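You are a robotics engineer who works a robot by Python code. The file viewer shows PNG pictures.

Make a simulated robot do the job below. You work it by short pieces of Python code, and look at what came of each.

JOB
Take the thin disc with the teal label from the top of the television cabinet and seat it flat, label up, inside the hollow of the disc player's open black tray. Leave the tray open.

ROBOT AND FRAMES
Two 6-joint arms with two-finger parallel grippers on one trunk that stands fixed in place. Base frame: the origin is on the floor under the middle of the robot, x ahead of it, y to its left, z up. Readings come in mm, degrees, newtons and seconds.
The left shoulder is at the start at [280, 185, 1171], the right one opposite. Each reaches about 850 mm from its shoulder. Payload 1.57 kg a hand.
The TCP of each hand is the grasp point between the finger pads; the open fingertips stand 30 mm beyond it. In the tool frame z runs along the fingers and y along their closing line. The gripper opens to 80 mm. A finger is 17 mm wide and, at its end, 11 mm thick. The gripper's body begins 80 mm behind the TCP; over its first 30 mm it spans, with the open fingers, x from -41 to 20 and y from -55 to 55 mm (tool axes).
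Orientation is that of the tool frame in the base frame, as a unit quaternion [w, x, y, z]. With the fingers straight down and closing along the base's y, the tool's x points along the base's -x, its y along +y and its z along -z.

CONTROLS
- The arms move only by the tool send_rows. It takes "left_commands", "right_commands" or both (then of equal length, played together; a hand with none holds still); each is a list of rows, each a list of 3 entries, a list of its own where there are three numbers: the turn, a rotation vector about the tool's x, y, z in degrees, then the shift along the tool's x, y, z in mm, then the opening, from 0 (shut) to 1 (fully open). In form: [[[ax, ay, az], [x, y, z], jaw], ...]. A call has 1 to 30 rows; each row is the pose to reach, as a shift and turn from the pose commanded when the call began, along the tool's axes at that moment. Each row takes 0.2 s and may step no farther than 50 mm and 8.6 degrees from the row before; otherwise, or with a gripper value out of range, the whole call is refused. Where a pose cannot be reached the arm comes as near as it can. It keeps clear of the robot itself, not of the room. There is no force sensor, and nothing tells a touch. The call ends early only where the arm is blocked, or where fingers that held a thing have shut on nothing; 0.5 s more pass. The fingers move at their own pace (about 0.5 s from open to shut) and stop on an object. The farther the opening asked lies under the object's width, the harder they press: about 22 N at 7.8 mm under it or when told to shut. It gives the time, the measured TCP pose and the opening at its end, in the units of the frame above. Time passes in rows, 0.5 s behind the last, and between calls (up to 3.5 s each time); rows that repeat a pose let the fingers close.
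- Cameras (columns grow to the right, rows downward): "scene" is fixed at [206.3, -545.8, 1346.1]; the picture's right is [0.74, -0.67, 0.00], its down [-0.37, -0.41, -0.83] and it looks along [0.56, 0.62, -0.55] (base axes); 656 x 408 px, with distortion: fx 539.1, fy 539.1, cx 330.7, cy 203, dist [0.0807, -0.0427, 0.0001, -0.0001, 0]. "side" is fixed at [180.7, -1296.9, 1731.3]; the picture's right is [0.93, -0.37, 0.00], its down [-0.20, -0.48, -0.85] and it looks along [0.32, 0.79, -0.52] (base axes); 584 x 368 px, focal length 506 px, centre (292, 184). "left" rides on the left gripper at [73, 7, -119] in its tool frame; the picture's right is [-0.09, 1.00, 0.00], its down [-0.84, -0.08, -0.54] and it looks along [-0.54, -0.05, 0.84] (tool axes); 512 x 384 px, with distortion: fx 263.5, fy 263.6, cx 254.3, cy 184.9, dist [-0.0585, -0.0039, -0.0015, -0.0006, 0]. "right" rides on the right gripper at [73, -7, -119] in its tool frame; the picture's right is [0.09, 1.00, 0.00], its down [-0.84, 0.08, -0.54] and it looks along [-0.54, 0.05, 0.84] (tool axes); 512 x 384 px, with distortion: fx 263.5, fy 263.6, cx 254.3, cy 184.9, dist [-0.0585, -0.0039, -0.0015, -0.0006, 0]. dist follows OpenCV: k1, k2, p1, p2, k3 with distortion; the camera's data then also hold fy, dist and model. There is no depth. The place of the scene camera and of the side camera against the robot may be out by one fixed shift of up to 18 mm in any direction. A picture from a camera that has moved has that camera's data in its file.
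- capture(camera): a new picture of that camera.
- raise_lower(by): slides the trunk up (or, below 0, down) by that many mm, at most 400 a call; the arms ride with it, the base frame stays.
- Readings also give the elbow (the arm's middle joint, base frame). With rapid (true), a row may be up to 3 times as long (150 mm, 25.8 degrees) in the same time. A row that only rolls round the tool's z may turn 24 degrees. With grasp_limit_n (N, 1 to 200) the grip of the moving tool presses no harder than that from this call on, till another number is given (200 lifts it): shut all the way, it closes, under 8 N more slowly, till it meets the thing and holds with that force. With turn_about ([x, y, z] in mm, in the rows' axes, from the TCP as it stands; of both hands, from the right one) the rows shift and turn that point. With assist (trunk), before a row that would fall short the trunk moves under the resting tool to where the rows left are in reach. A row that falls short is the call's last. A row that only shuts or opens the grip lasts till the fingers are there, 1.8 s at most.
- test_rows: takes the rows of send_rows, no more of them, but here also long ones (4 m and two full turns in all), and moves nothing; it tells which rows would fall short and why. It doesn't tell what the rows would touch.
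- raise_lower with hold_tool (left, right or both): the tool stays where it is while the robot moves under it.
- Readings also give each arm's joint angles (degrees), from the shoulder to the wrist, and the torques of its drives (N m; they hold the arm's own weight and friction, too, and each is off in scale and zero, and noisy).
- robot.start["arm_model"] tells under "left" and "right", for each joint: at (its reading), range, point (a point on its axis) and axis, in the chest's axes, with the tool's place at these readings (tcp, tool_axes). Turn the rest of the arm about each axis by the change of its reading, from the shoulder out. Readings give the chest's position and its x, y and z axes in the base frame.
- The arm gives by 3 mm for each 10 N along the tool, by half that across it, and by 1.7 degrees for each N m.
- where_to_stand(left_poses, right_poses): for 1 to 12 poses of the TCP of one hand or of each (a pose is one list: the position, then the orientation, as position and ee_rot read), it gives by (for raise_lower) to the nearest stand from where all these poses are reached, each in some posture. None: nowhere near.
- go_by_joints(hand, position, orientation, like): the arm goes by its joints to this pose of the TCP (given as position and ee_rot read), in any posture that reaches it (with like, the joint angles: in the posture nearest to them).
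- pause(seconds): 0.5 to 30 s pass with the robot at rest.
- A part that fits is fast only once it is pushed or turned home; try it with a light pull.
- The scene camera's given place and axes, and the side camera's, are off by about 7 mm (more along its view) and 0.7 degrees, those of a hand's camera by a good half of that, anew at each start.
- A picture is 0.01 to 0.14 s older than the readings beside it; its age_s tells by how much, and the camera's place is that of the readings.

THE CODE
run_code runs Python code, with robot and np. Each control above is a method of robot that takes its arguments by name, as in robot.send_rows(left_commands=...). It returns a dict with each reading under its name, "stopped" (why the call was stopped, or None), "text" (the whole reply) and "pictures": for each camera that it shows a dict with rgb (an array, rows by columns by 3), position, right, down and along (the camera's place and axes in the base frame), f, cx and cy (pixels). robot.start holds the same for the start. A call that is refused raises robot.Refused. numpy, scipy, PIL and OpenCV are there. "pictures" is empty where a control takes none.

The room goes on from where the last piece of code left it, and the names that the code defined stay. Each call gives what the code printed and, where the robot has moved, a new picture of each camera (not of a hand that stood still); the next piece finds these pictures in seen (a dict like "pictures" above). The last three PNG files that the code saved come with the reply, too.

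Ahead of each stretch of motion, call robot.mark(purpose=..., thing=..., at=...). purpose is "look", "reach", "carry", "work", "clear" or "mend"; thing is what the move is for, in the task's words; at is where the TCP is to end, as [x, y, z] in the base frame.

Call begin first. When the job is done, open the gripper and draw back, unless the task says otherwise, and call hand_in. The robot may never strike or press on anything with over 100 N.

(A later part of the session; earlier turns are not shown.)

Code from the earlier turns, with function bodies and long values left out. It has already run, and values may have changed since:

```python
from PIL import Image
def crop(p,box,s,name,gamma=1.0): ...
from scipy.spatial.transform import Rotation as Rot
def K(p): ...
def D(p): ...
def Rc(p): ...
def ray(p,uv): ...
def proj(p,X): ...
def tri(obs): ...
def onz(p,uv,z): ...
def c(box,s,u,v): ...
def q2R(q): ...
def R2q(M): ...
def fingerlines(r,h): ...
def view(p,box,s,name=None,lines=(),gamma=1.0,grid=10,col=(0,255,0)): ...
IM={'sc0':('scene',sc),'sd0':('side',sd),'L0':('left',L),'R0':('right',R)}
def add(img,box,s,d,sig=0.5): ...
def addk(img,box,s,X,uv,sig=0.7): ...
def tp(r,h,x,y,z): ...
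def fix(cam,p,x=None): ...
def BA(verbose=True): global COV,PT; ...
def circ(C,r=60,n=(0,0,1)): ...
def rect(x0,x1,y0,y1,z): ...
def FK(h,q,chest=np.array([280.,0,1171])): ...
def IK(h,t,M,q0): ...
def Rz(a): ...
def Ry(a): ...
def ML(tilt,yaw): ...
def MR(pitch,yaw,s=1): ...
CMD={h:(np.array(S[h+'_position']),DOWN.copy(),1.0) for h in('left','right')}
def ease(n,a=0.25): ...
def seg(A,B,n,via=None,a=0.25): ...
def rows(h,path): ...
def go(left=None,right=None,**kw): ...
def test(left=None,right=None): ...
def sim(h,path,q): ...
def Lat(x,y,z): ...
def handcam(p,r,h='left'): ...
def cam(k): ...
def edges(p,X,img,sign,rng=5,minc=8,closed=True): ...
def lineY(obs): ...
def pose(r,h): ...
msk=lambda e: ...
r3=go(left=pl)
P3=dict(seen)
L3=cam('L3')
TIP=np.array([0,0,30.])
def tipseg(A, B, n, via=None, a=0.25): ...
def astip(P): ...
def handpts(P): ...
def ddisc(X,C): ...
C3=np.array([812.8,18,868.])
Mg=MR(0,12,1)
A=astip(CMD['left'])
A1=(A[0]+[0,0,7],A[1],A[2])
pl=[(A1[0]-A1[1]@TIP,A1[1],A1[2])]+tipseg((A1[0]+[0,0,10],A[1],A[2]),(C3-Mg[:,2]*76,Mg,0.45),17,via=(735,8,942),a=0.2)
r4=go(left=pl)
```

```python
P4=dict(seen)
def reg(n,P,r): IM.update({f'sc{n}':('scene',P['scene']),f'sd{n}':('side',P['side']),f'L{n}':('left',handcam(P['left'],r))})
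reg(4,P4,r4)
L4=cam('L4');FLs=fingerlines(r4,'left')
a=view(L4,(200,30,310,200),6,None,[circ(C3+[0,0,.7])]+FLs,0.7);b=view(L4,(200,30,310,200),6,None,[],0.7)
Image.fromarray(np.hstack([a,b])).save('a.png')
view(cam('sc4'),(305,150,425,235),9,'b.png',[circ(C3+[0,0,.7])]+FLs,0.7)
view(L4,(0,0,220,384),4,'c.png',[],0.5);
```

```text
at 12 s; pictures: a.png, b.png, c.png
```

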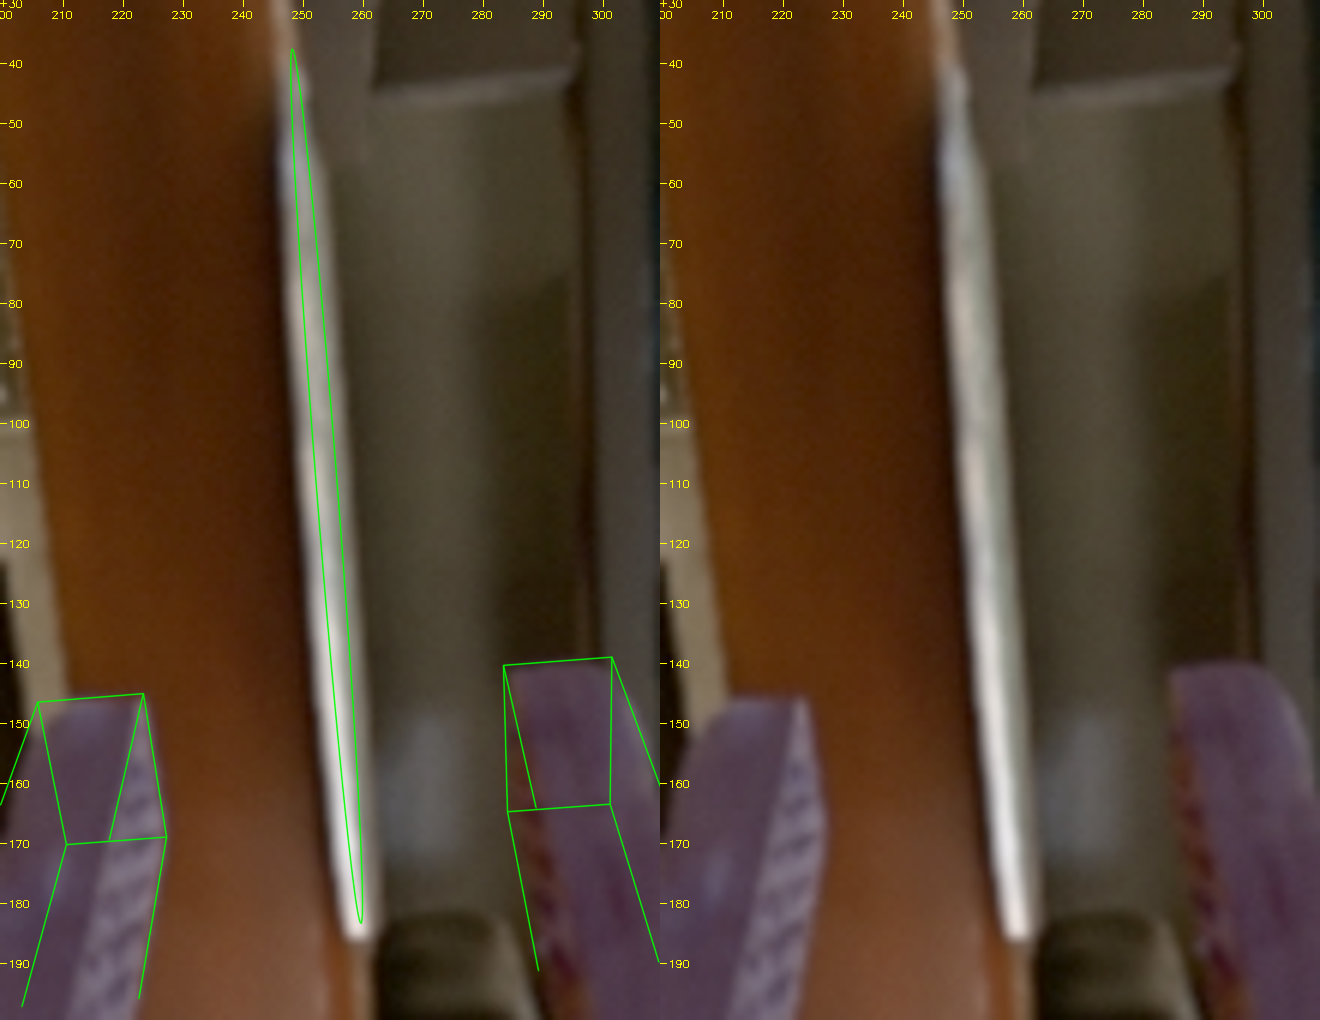

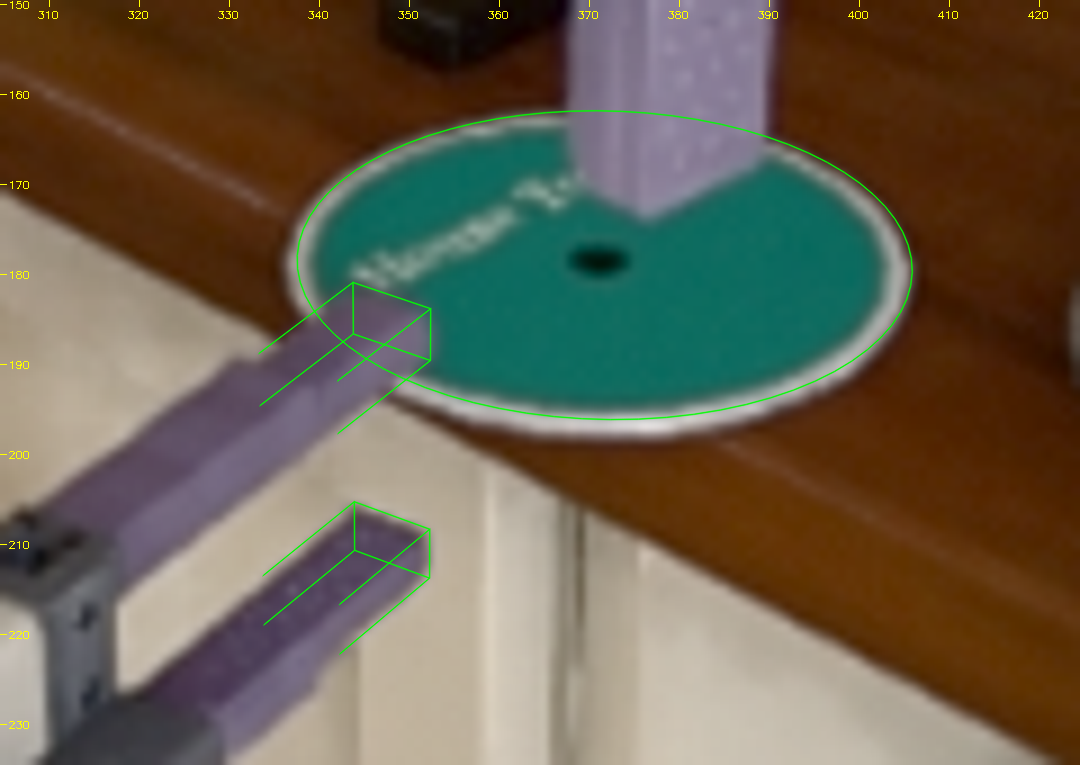

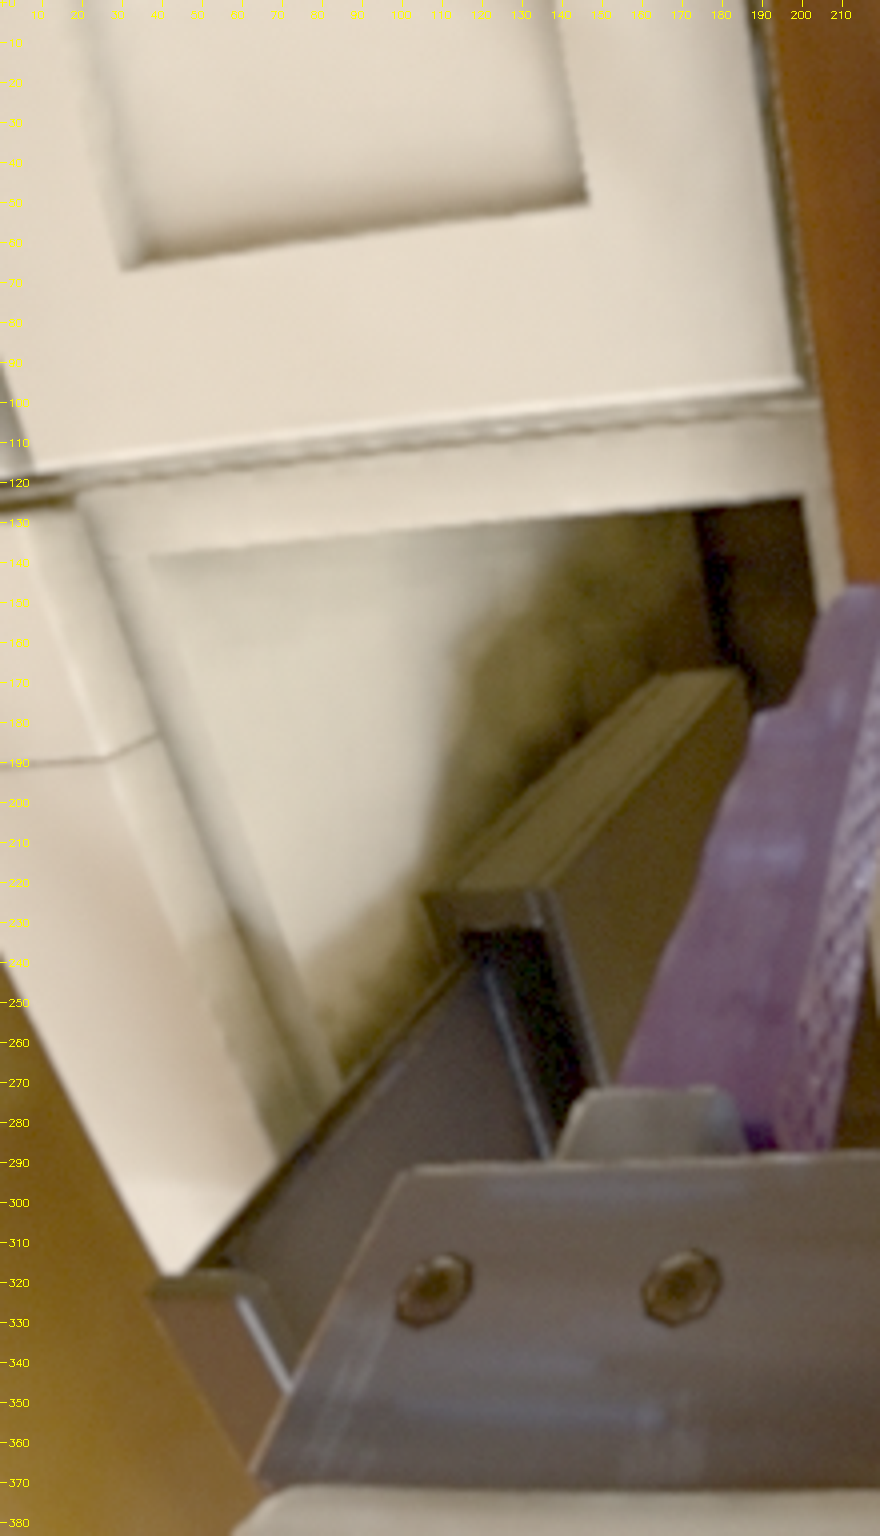

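```python
C4=np.array([812,16.8,868.2])
G=(C4-Mg[:,2]*75,Mg,0.22)
pl=seg(CMD['left'],G,5)+[(G[0],Mg,0.22),(G[0],Mg,0.0)]
r5=go(left=pl)
```

```text
t 13.9 stopped None chest [280.1, -0.4, 1170.7]
left [7.37724857e+02 6.49817449e-01 8.68774561e+02] err [-0.9 -0.6  0.6] [-0.02 -0.23  0.14] w 1.4 tq [-0.04, -14.9, 0.05, -0.44, 0.03, 1.08, -0.02]
at 14 s; pictures: scene, left, side
```

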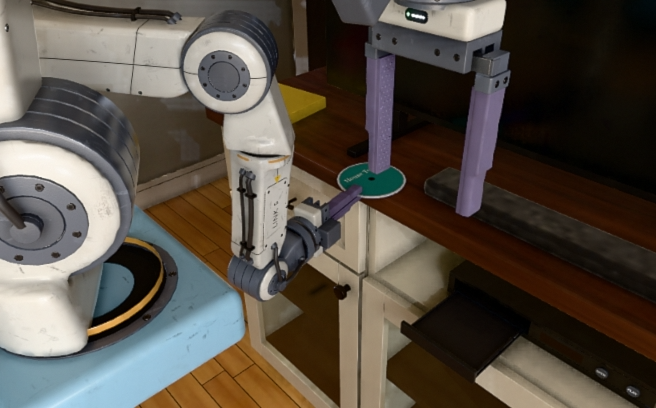

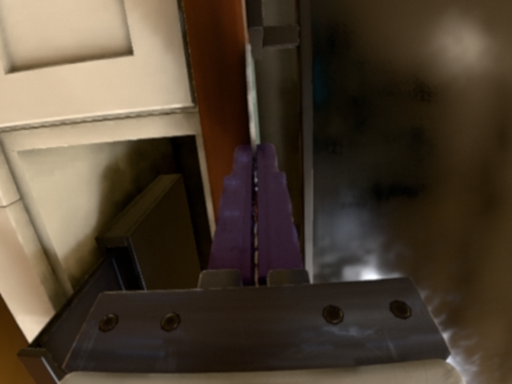

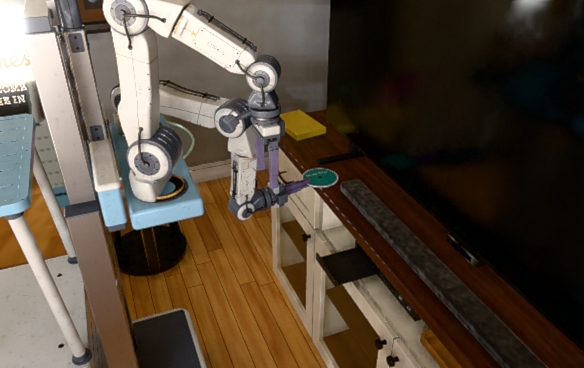

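```python
np.set_printoptions(suppress=True,precision=2)
P5=dict(seen);reg(5,P5,r5)
from scipy.interpolate import CubicSpline,BSpline
DC=np.array([0,0,75.])
def bs(ctrl,n,a=0.2,w=None):
    ctrl=np.array(ctrl,float);m=len(ctrl);k=min(3,m-1);t=np.r_[[0]*k,np.linspace(0,1,m-k+1),[1]*k]
    X=BSpline(t,ctrl,k)(np.linspace(0,1,1000));w=np.ones(ctrl.shape[1]) if w is None else np.array(w)
    s=np.r_[0,np.cumsum(np.linalg.norm(np.diff(X,axis=0)*w,axis=1))];s/=s[-1]
    return np.array([np.interp(ease(n,a),s,X[:,i]) for i in range(X.shape[1])]).T
ctrl=[[812,16.8,868.2,0,12],[810,16.5,895,0,12],[735,-15,905,4,14],[700,-110,880,18,12],[705,-190,790,33,4],[760,-207,748,35,0],[802,-207,722,35,0]]
W=bs(ctrl,25,w=[1,1,1,2,2])
pl=[(x[:3]-MR(x[3],x[4])@DC,MR(x[3],x[4]),0.0) for x in W]
BOX={'top':([781,-1000,830],[1200,520,866.5]),'bar':([838,-900,866],[930,-62,902]),'front':([800,0,0],[1200,500,830]),'low':([800,-1000,0],[1200,0,645]),'tray':([734,-278,658],[742,-130,683]),'player':([880,-480,645],[1150,-120,700])}
def dbox(X,b): return np.linalg.norm(np.maximum(np.maximum(b[0]-X,X-b[1]),0),axis=1).min()
for P,(q,e,pp) in zip(pl,sim('left',pl,r5['left_joint angles'])):
    X=np.vstack([handpts(P),circ(P[0]+P[1]@DC,60,P[1][:,1])])
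    print(q.round(0),round(e,2),pp[3].round(0),pp[5].round(0),{k:int(dbox(X,b)) for k,b in BOX.items()})
test(pl)
```

```text
[ -44.   85.    0.  102. -124.   94.   96.] 0.0 [ 517.  -45. 1164.] [518. -46. 870.] {'top': 3, 'bar': 23, 'front': 40, 'low': 215, 'tray': 165, 'player': 193}
[ -44.   84.   -0.  103. -123.   94.   96.] 0.0 [ 516.  -46. 1170.] [517. -46. 877.] {'top': 9, 'bar': 22, 'front': 46, 'low': 221, 'tray': 170, 'player': 199}
[ -45.   82.   -0.  105. -122.   93.   96.] 0.0 [ 512.  -50. 1180.] [511. -50. 887.] {'top': 17, 'bar': 22, 'front': 54, 'low': 232, 'tray': 179, 'player': 207}
[ -48.   80.   -0.  107. -120.   93.   97.] 0.0 [ 502.  -59. 1191.] [500. -56. 898.] {'top': 24, 'bar': 23, 'front': 61, 'low': 242, 'tray': 189, 'player': 213}
[ -51.   78.    0.  109. -116.   91.   97.] 0.0 [ 487.  -70. 1202.] [485. -67. 909.] {'top': 27, 'bar': 26, 'front': 64, 'low': 249, 'tray': 201, 'player': 218}
[ -55.   77.    0.  111. -113.   89.   97.] 0.0 [ 470.  -82. 1212.] [468. -80. 919.] {'top': 27, 'bar': 32, 'front': 64, 'low': 249, 'tray': 212, 'player': 220}
[ -58.   75.    0.  111. -109.   86.   96.] 0.0 [ 452.  -92. 1222.] [454. -95. 929.] {'top': 25, 'bar': 40, 'front': 62, 'low': 246, 'tray': 220, 'player': 220}
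[ -61.   73.    0.  111. -106.   83.   95.] 0.0 [ 437. -100. 1231.] [ 442. -110.  938.] {'top': 20, 'bar': 48, 'front': 61, 'low': 242, 'tray': 214, 'player': 217}
[ -64.   72.    0.  111. -104.   80.   92.] 0.0 [ 424. -105. 1240.] [ 434. -125.  947.] {'top': 13, 'bar': 57, 'front': 64, 'low': 236, 'tray': 205, 'player': 212}
[ -65.   71.    0.  109. -102.   77.   90.] 0.0 [ 414. -108. 1246.] [ 429. -140.  955.] {'top': 9, 'bar': 65, 'front': 71, 'low': 227, 'tray': 194, 'player': 205}
[ -67.   70.    0.  107. -101.   73.   87.] 0.0 [ 408. -109. 1250.] [ 427. -154.  960.] {'top': 14, 'bar': 71, 'front': 80, 'low': 217, 'tray': 180, 'player': 197}
[ -67.   70.    0.  105. -100.   70.   85.] 0.0 [ 404. -111. 1251.] [ 427. -165.  963.] {'top': 18, 'bar': 77, 'front': 91, 'low': 204, 'tray': 165, 'player': 187}
[ -67.   70.    0.  103. -100.   67.   83.] 0.0 [ 403. -111. 1250.] [ 430. -175.  964.] {'top': 20, 'bar': 85, 'front': 102, 'low': 190, 'tray': 149, 'player': 177}
[ -67.   71.    0.  101. -100.   64.   81.] 0.0 [ 404. -112. 1246.] [ 434. -183.  963.] {'top': 26, 'bar': 93, 'front': 114, 'low': 174, 'tray': 132, 'player': 166}
[ -67.   72.    0.   98. -101.   61.   79.] 0.0 [ 407. -112. 1241.] [ 441. -190.  960.] {'top': 37, 'bar': 103, 'front': 125, 'low': 157, 'tray': 115, 'player': 154}
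[ -66.   73.    0.   96. -102.   58.   77.] 0.0 [ 412. -111. 1234.] [ 450. -196.  955.] {'top': 50, 'bar': 113, 'front': 134, 'low': 139, 'tray': 99, 'player': 141}
[ -65.   75.    0.   92. -103.   55.   75.] 0.0 [ 419. -110. 1224.] [ 462. -201.  949.] {'top': 61, 'bar': 123, 'front': 140, 'low': 121, 'tray': 84, 'player': 126}
[ -63.   76.    0.   89. -104.   53.   73.] 0.0 [ 428. -107. 1213.] [ 477. -204.  941.] {'top': 69, 'bar': 131, 'front': 145, 'low': 103, 'tray': 73, 'player': 110}
[ -61.   79.    0.   85. -105.   50.   71.] 0.0 [ 438. -104. 1201.] [ 493. -206.  931.] {'top': 74, 'bar': 136, 'front': 147, 'low': 86, 'tray': 67, 'player': 92}
[ -59.   81.    0.   81. -106.   48.   69.] 0.0 [ 448.  -99. 1187.] [ 511. -207.  921.] {'top': 69, 'bar': 136, 'front': 147, 'low': 72, 'tray': 65, 'player': 74}
[ -58.   83.    0.   77. -107.   47.   67.] 0.0 [ 456.  -94. 1173.] [ 527. -207.  912.] {'top': 66, 'bar': 131, 'front': 147, 'low': 61, 'tray': 65, 'player': 57}
[ -56.   85.    0.   73. -107.   46.   65.] 0.0 [ 463.  -90. 1162.] [ 540. -207.  904.] {'top': 64, 'bar': 128, 'front': 147, 'low': 52, 'tray': 65, 'player': 44}
[ -56.   87.    0.   70. -107.   45.   63.] 0.0 [ 467.  -87. 1153.] [ 549. -207.  898.] {'top': 62, 'bar': 127, 'front': 147, 'low': 47, 'tray': 61, 'player': 36}
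[ -55.   88.    0.   69. -107.   44.   62.] 0.0 [ 469.  -85. 1148.] [ 554. -207.  895.] {'top': 61, 'bar': 126, 'front': 146, 'low': 43, 'tray': 58, 'player': 30}
[ -55.   88.    0.   68. -107.   44.   62.] 0.0 [ 470.  -84. 1146.] [ 556. -207.  894.] {'top': 61, 'bar': 125, 'front': 147, 'low': 42, 'tray': 58, 'player': 28}
every row is in reach
at 14 s; pictures: scene, side
```

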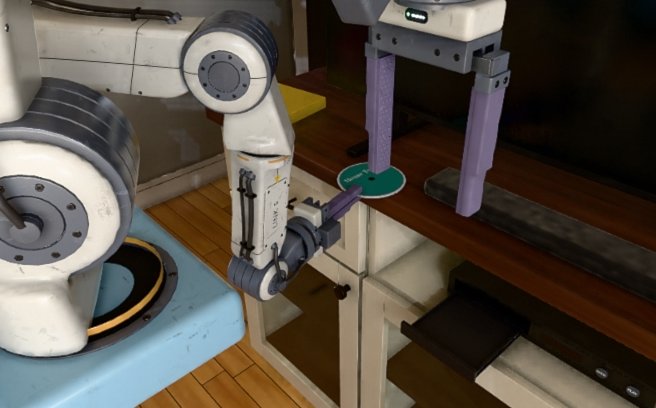

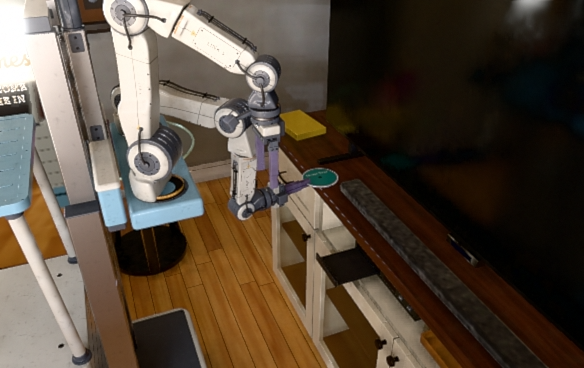

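```python
W=bs([[812,16.8,868.2,0,12],[810,16.5,892,0,12],[785,6,903,2,12]],5,a=0.3,w=[1,1,1,2,2])
pl=[(x[:3]-MR(x[3],x[4])@DC,MR(x[3],x[4]),0.0) for x in W]
robot.mark(purpose='carry',thing='disc with the teal label',at=[757,-207,743])
r6=go(left=pl)
```

```text
t 15.4 stopped None chest [280.1, -0.4, 1170.7]
left [710.38  -8.37 904.94] err [-1.3  1.2 -0.7] [-0.03 -0.2  -0.13] w 1.1 tq [-0.48, -14.84, -0.03, -0.22, 0.29, 1.19, 0.01]
at 15 s; pictures: scene, left, side
```

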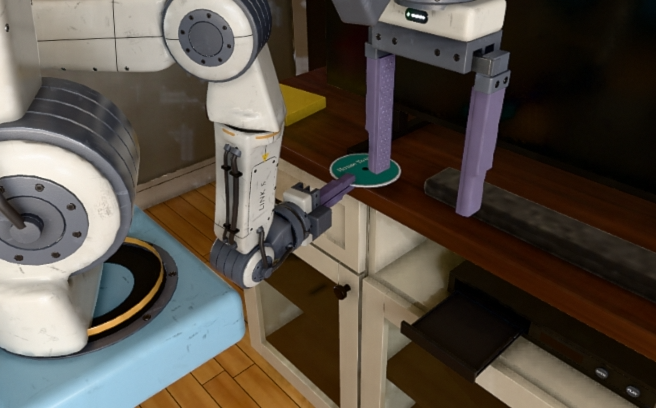

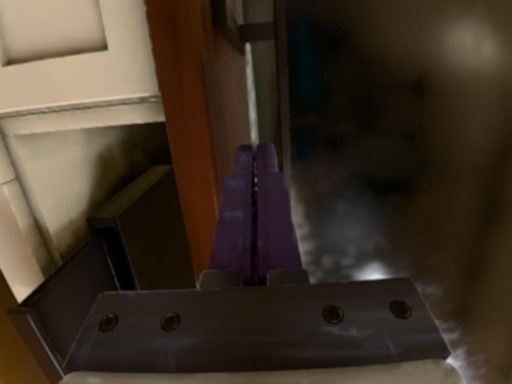

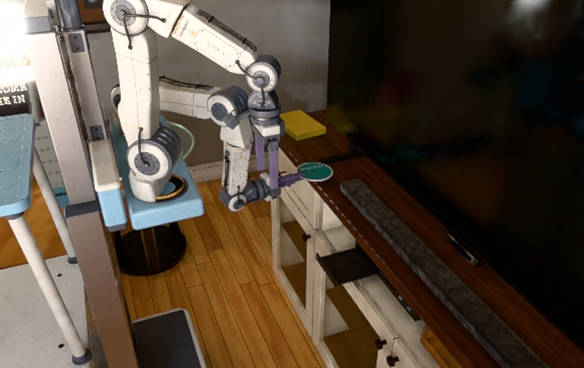

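```python
P6=dict(seen);reg(6,P6,r6)
ctrl=[[785,6,903,2,12],[742,-25,916,10,14],[703,-110,895,25,12],[708,-190,790,35,4],[760,-207,748,35,0],[802,-207,722,35,0]]
W=bs(ctrl,21,w=[1,1,1,2,2])
pl=[(x[:3]-MR(x[3],x[4])@DC,MR(x[3],x[4]),0.0) for x in W]
cl=[min(dbox(np.vstack([handpts(P),circ(P[0]+P[1]@DC,60,P[1][:,1])]),b) for b in BOX.values()) for P in pl]
print(np.array(cl).round(0),min(pp[5][0] for q,e,pp in sim('left',pl,r6['left_joint angles'])))
tr=robot.test_rows(left_commands=rows('left',pl))['text'];print(tr)
if min(cl)>12 and tr.startswith('every row'): r7=go(left=pl)
```

```text
[26. 27. 29. 33. 29. 21. 12.  9. 15. 19. 24. 37. 50. 61. 70. 67. 65. 49.
 38. 31. 29.] 442.6086523474384
every row is in reach
at 15 s; pictures: scene, side
```

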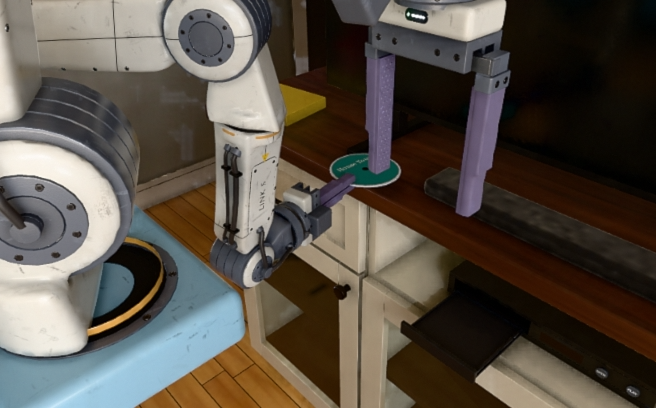

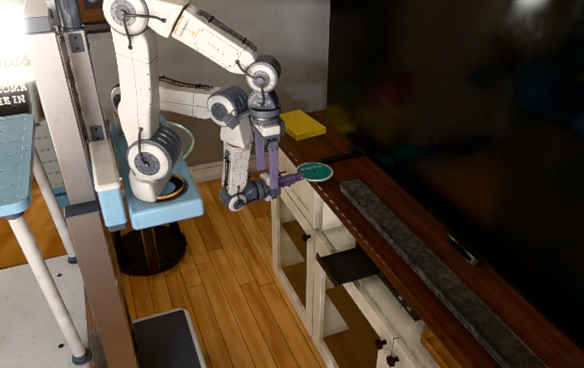

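```python
ctrl=[[785,6,903,2,12],[730,-22,920,10,15],[694,-110,897,25,14],[706,-190,790,35,4],[760,-207,748,35,0],[802,-207,722,35,0]]
W=bs(ctrl,21,w=[1,1,1,2,2])
pl=[(x[:3]-MR(x[3],x[4])@DC,MR(x[3],x[4]),0.0) for x in W]
cl=[min(dbox(np.vstack([handpts(P),circ(P[0]+P[1]@DC,60,P[1][:,1])]),b) for b in BOX.values()) for P in pl]
print(np.array(cl).round(0),min(pp[5][0] for q,e,pp in sim('left',pl,r6['left_joint angles'])))
tr=robot.test_rows(left_commands=rows('left',pl))['text'];print(tr)
if min(cl)>12 and tr.startswith('every row'): r7=go(left=pl)
```

```text
[27. 29. 33. 36. 32. 26. 19. 18. 23. 25. 28. 38. 51. 62. 70. 66. 65. 50.
 38. 31. 29.] 435.1033472908981
every row is in reach
t 20.0 stopped None chest [280.1, -0.4, 1170.7]
left [ 741.59 -208.15  765.15] err [ 1.  -1.1  0.1] [0.19 0.05 0.02] w 1.1 tq [0.22, -16.83, -0.08, -3.81, -0.28, 0.77, -0.06]
at 20 s; pictures: scene, left, side
```

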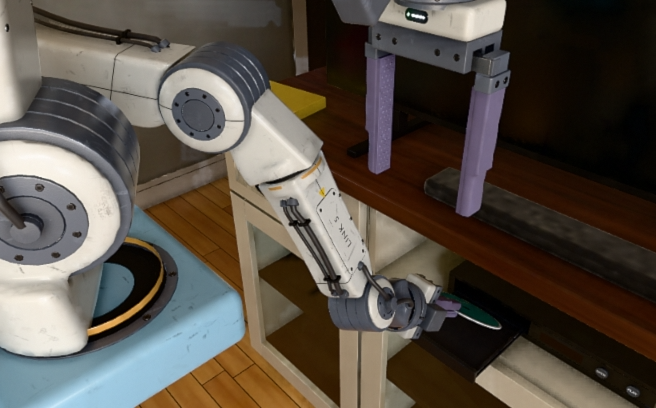

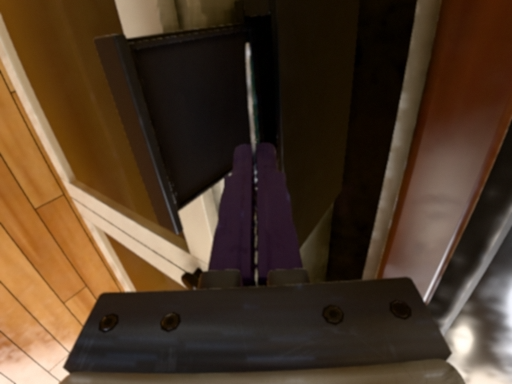

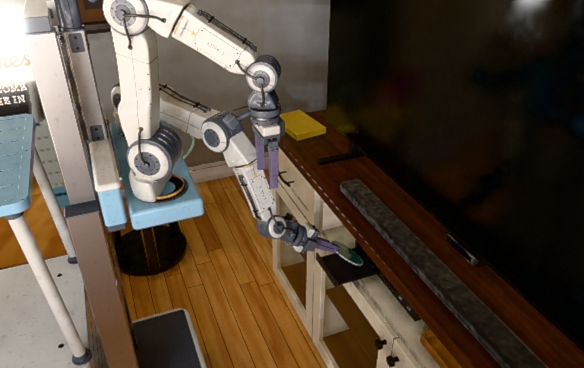

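```python
P7=dict(seen);reg(7,P7,r7)
ims={k:[P7[k]['rgb'].astype(float)] for k in('left','scene')};ims['right']=[]
for i in range(4):
    for k in ims:
        rr=robot.capture(camera=k);ims[k].append(rr['pictures'][k]['rgb'].astype(float))
        if k=='right':PR7=rr['pictures'][k]
print(rr.get('t'),[np.abs(v[-1]-v[-2]).mean() for v in ims.values()])
IM['L7'][1]['rgb']=np.mean(ims['left'],0);IM['sc7']=('scene',dict(P7['scene'],rgb=np.mean(ims['scene'],0)))
IM['R7']=('right',dict(IM['R0'][1],rgb=np.mean(ims['right'],0)))
view(cam('L7'),(85,5,295,125),7,'a.png',[],0.42)
view(cam('L7'),(130,120,280,250),8,'b.png',[],0.42)
t,M,w=pose(r7,'left')
view(cam('sc7'),(400,260,550,400),8,'c.png',[circ(t+M@DC,60,M[:,1])],0.5);
```

```text
None [np.float64(1.4411451551649306), np.float64(0.7928585306073649), np.float64(2.7113766140407987)]
at 20 s; pictures: a.png, b.png, c.png
```

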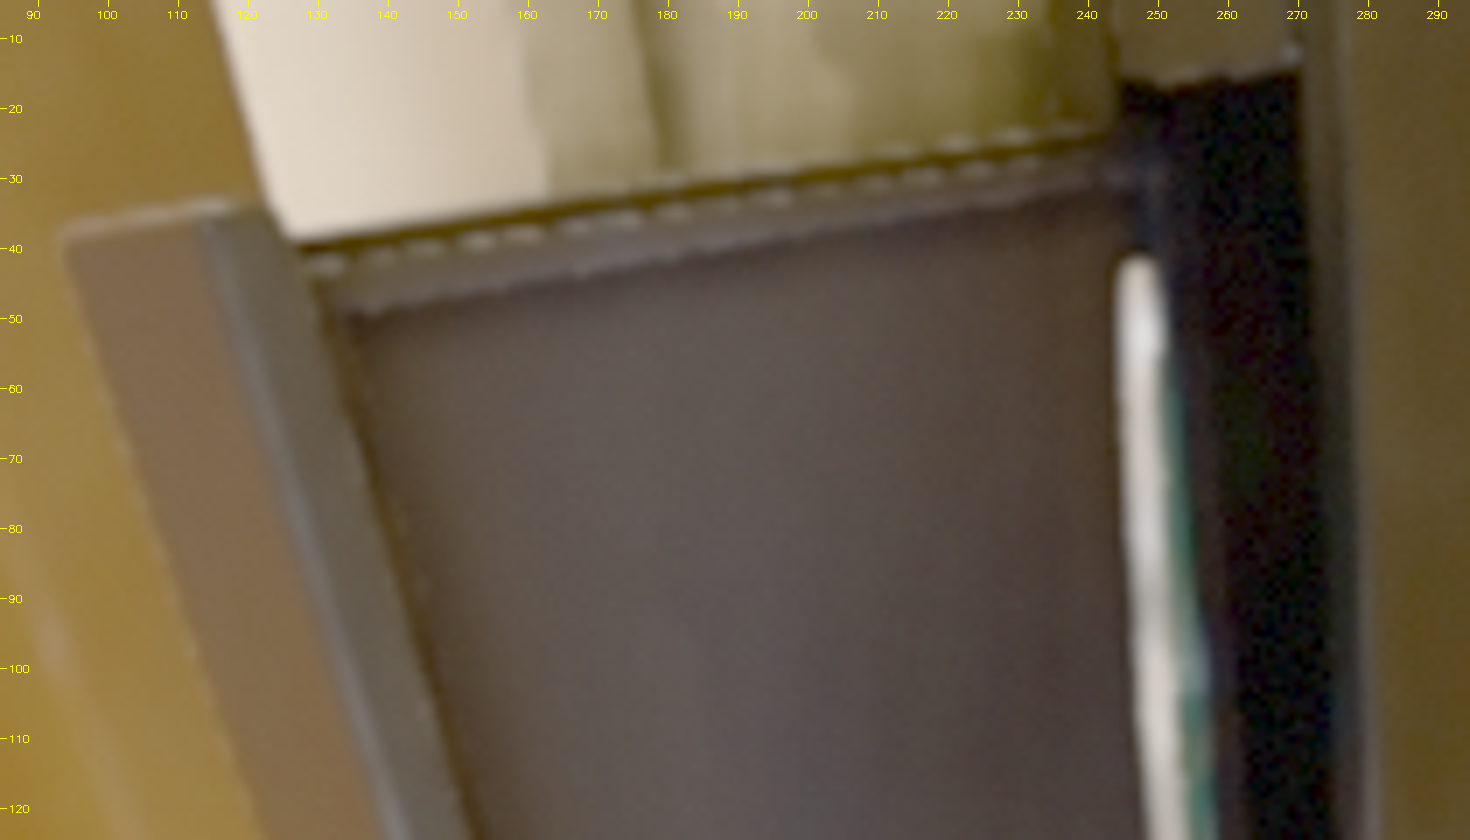

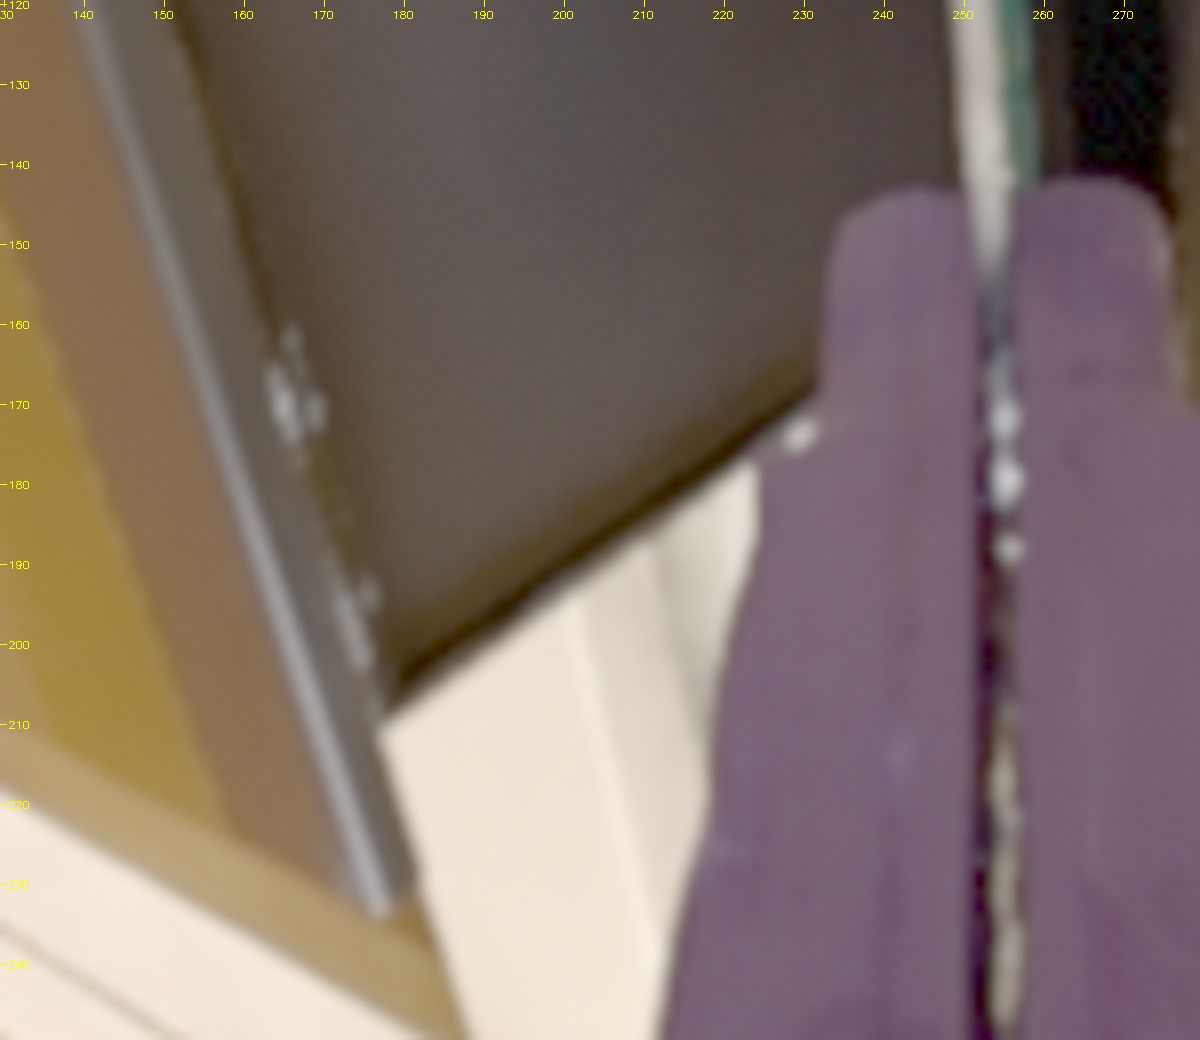

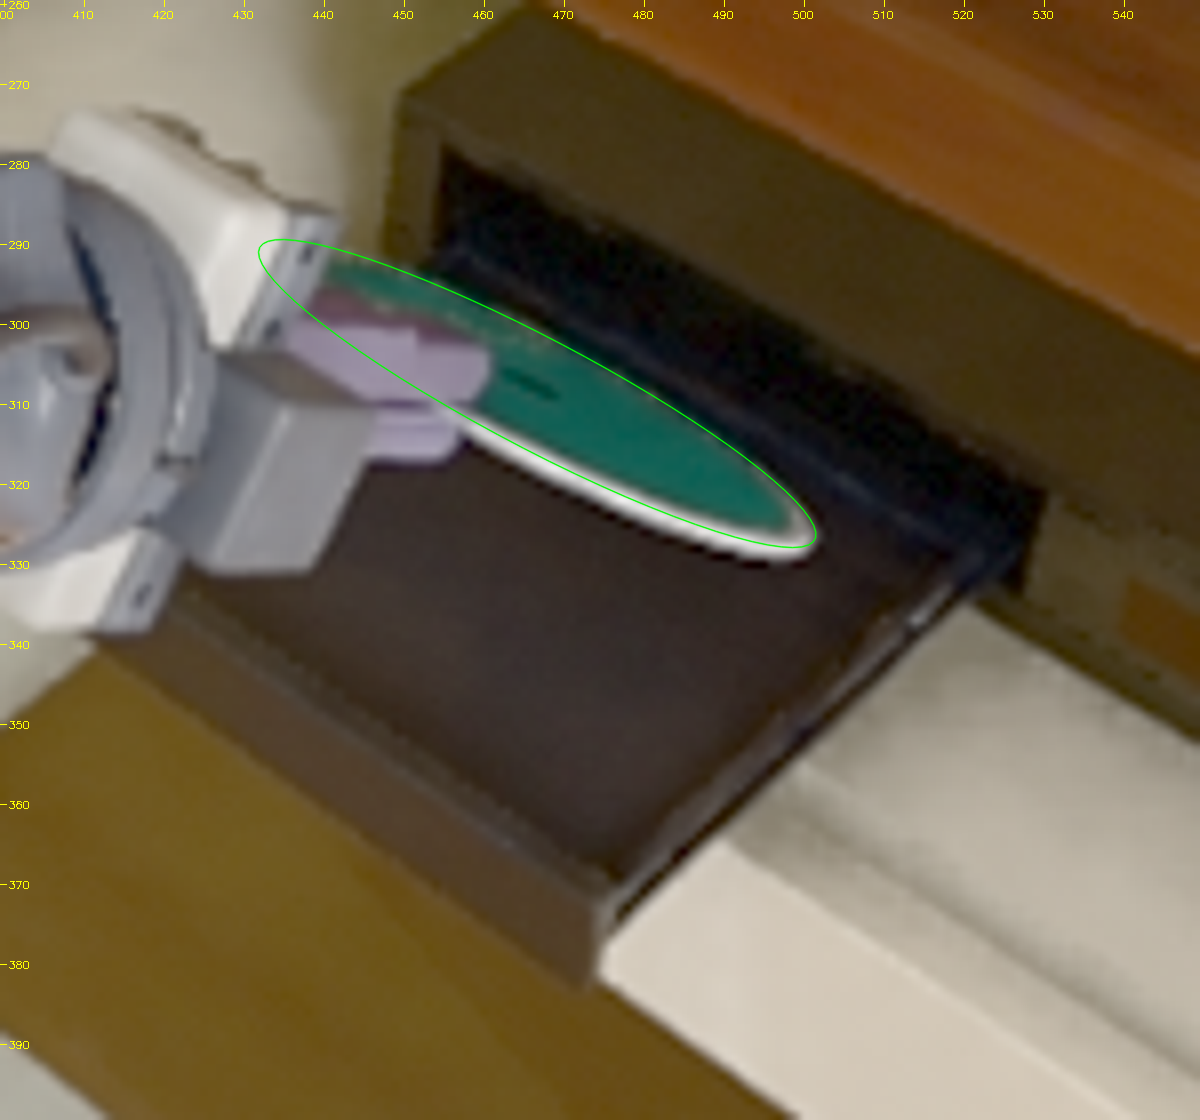

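```python
view(cam('L6'),(0,205,130,384),7,'a.png',[],0.45)
view(cam('L4'),(25,215,155,365),8,'b.png',[],0.45)
view(cam('L5'),(10,230,140,384),8,'c.png',[],0.45);
```

```text
at 20 s; pictures: a.png, b.png, c.png
```

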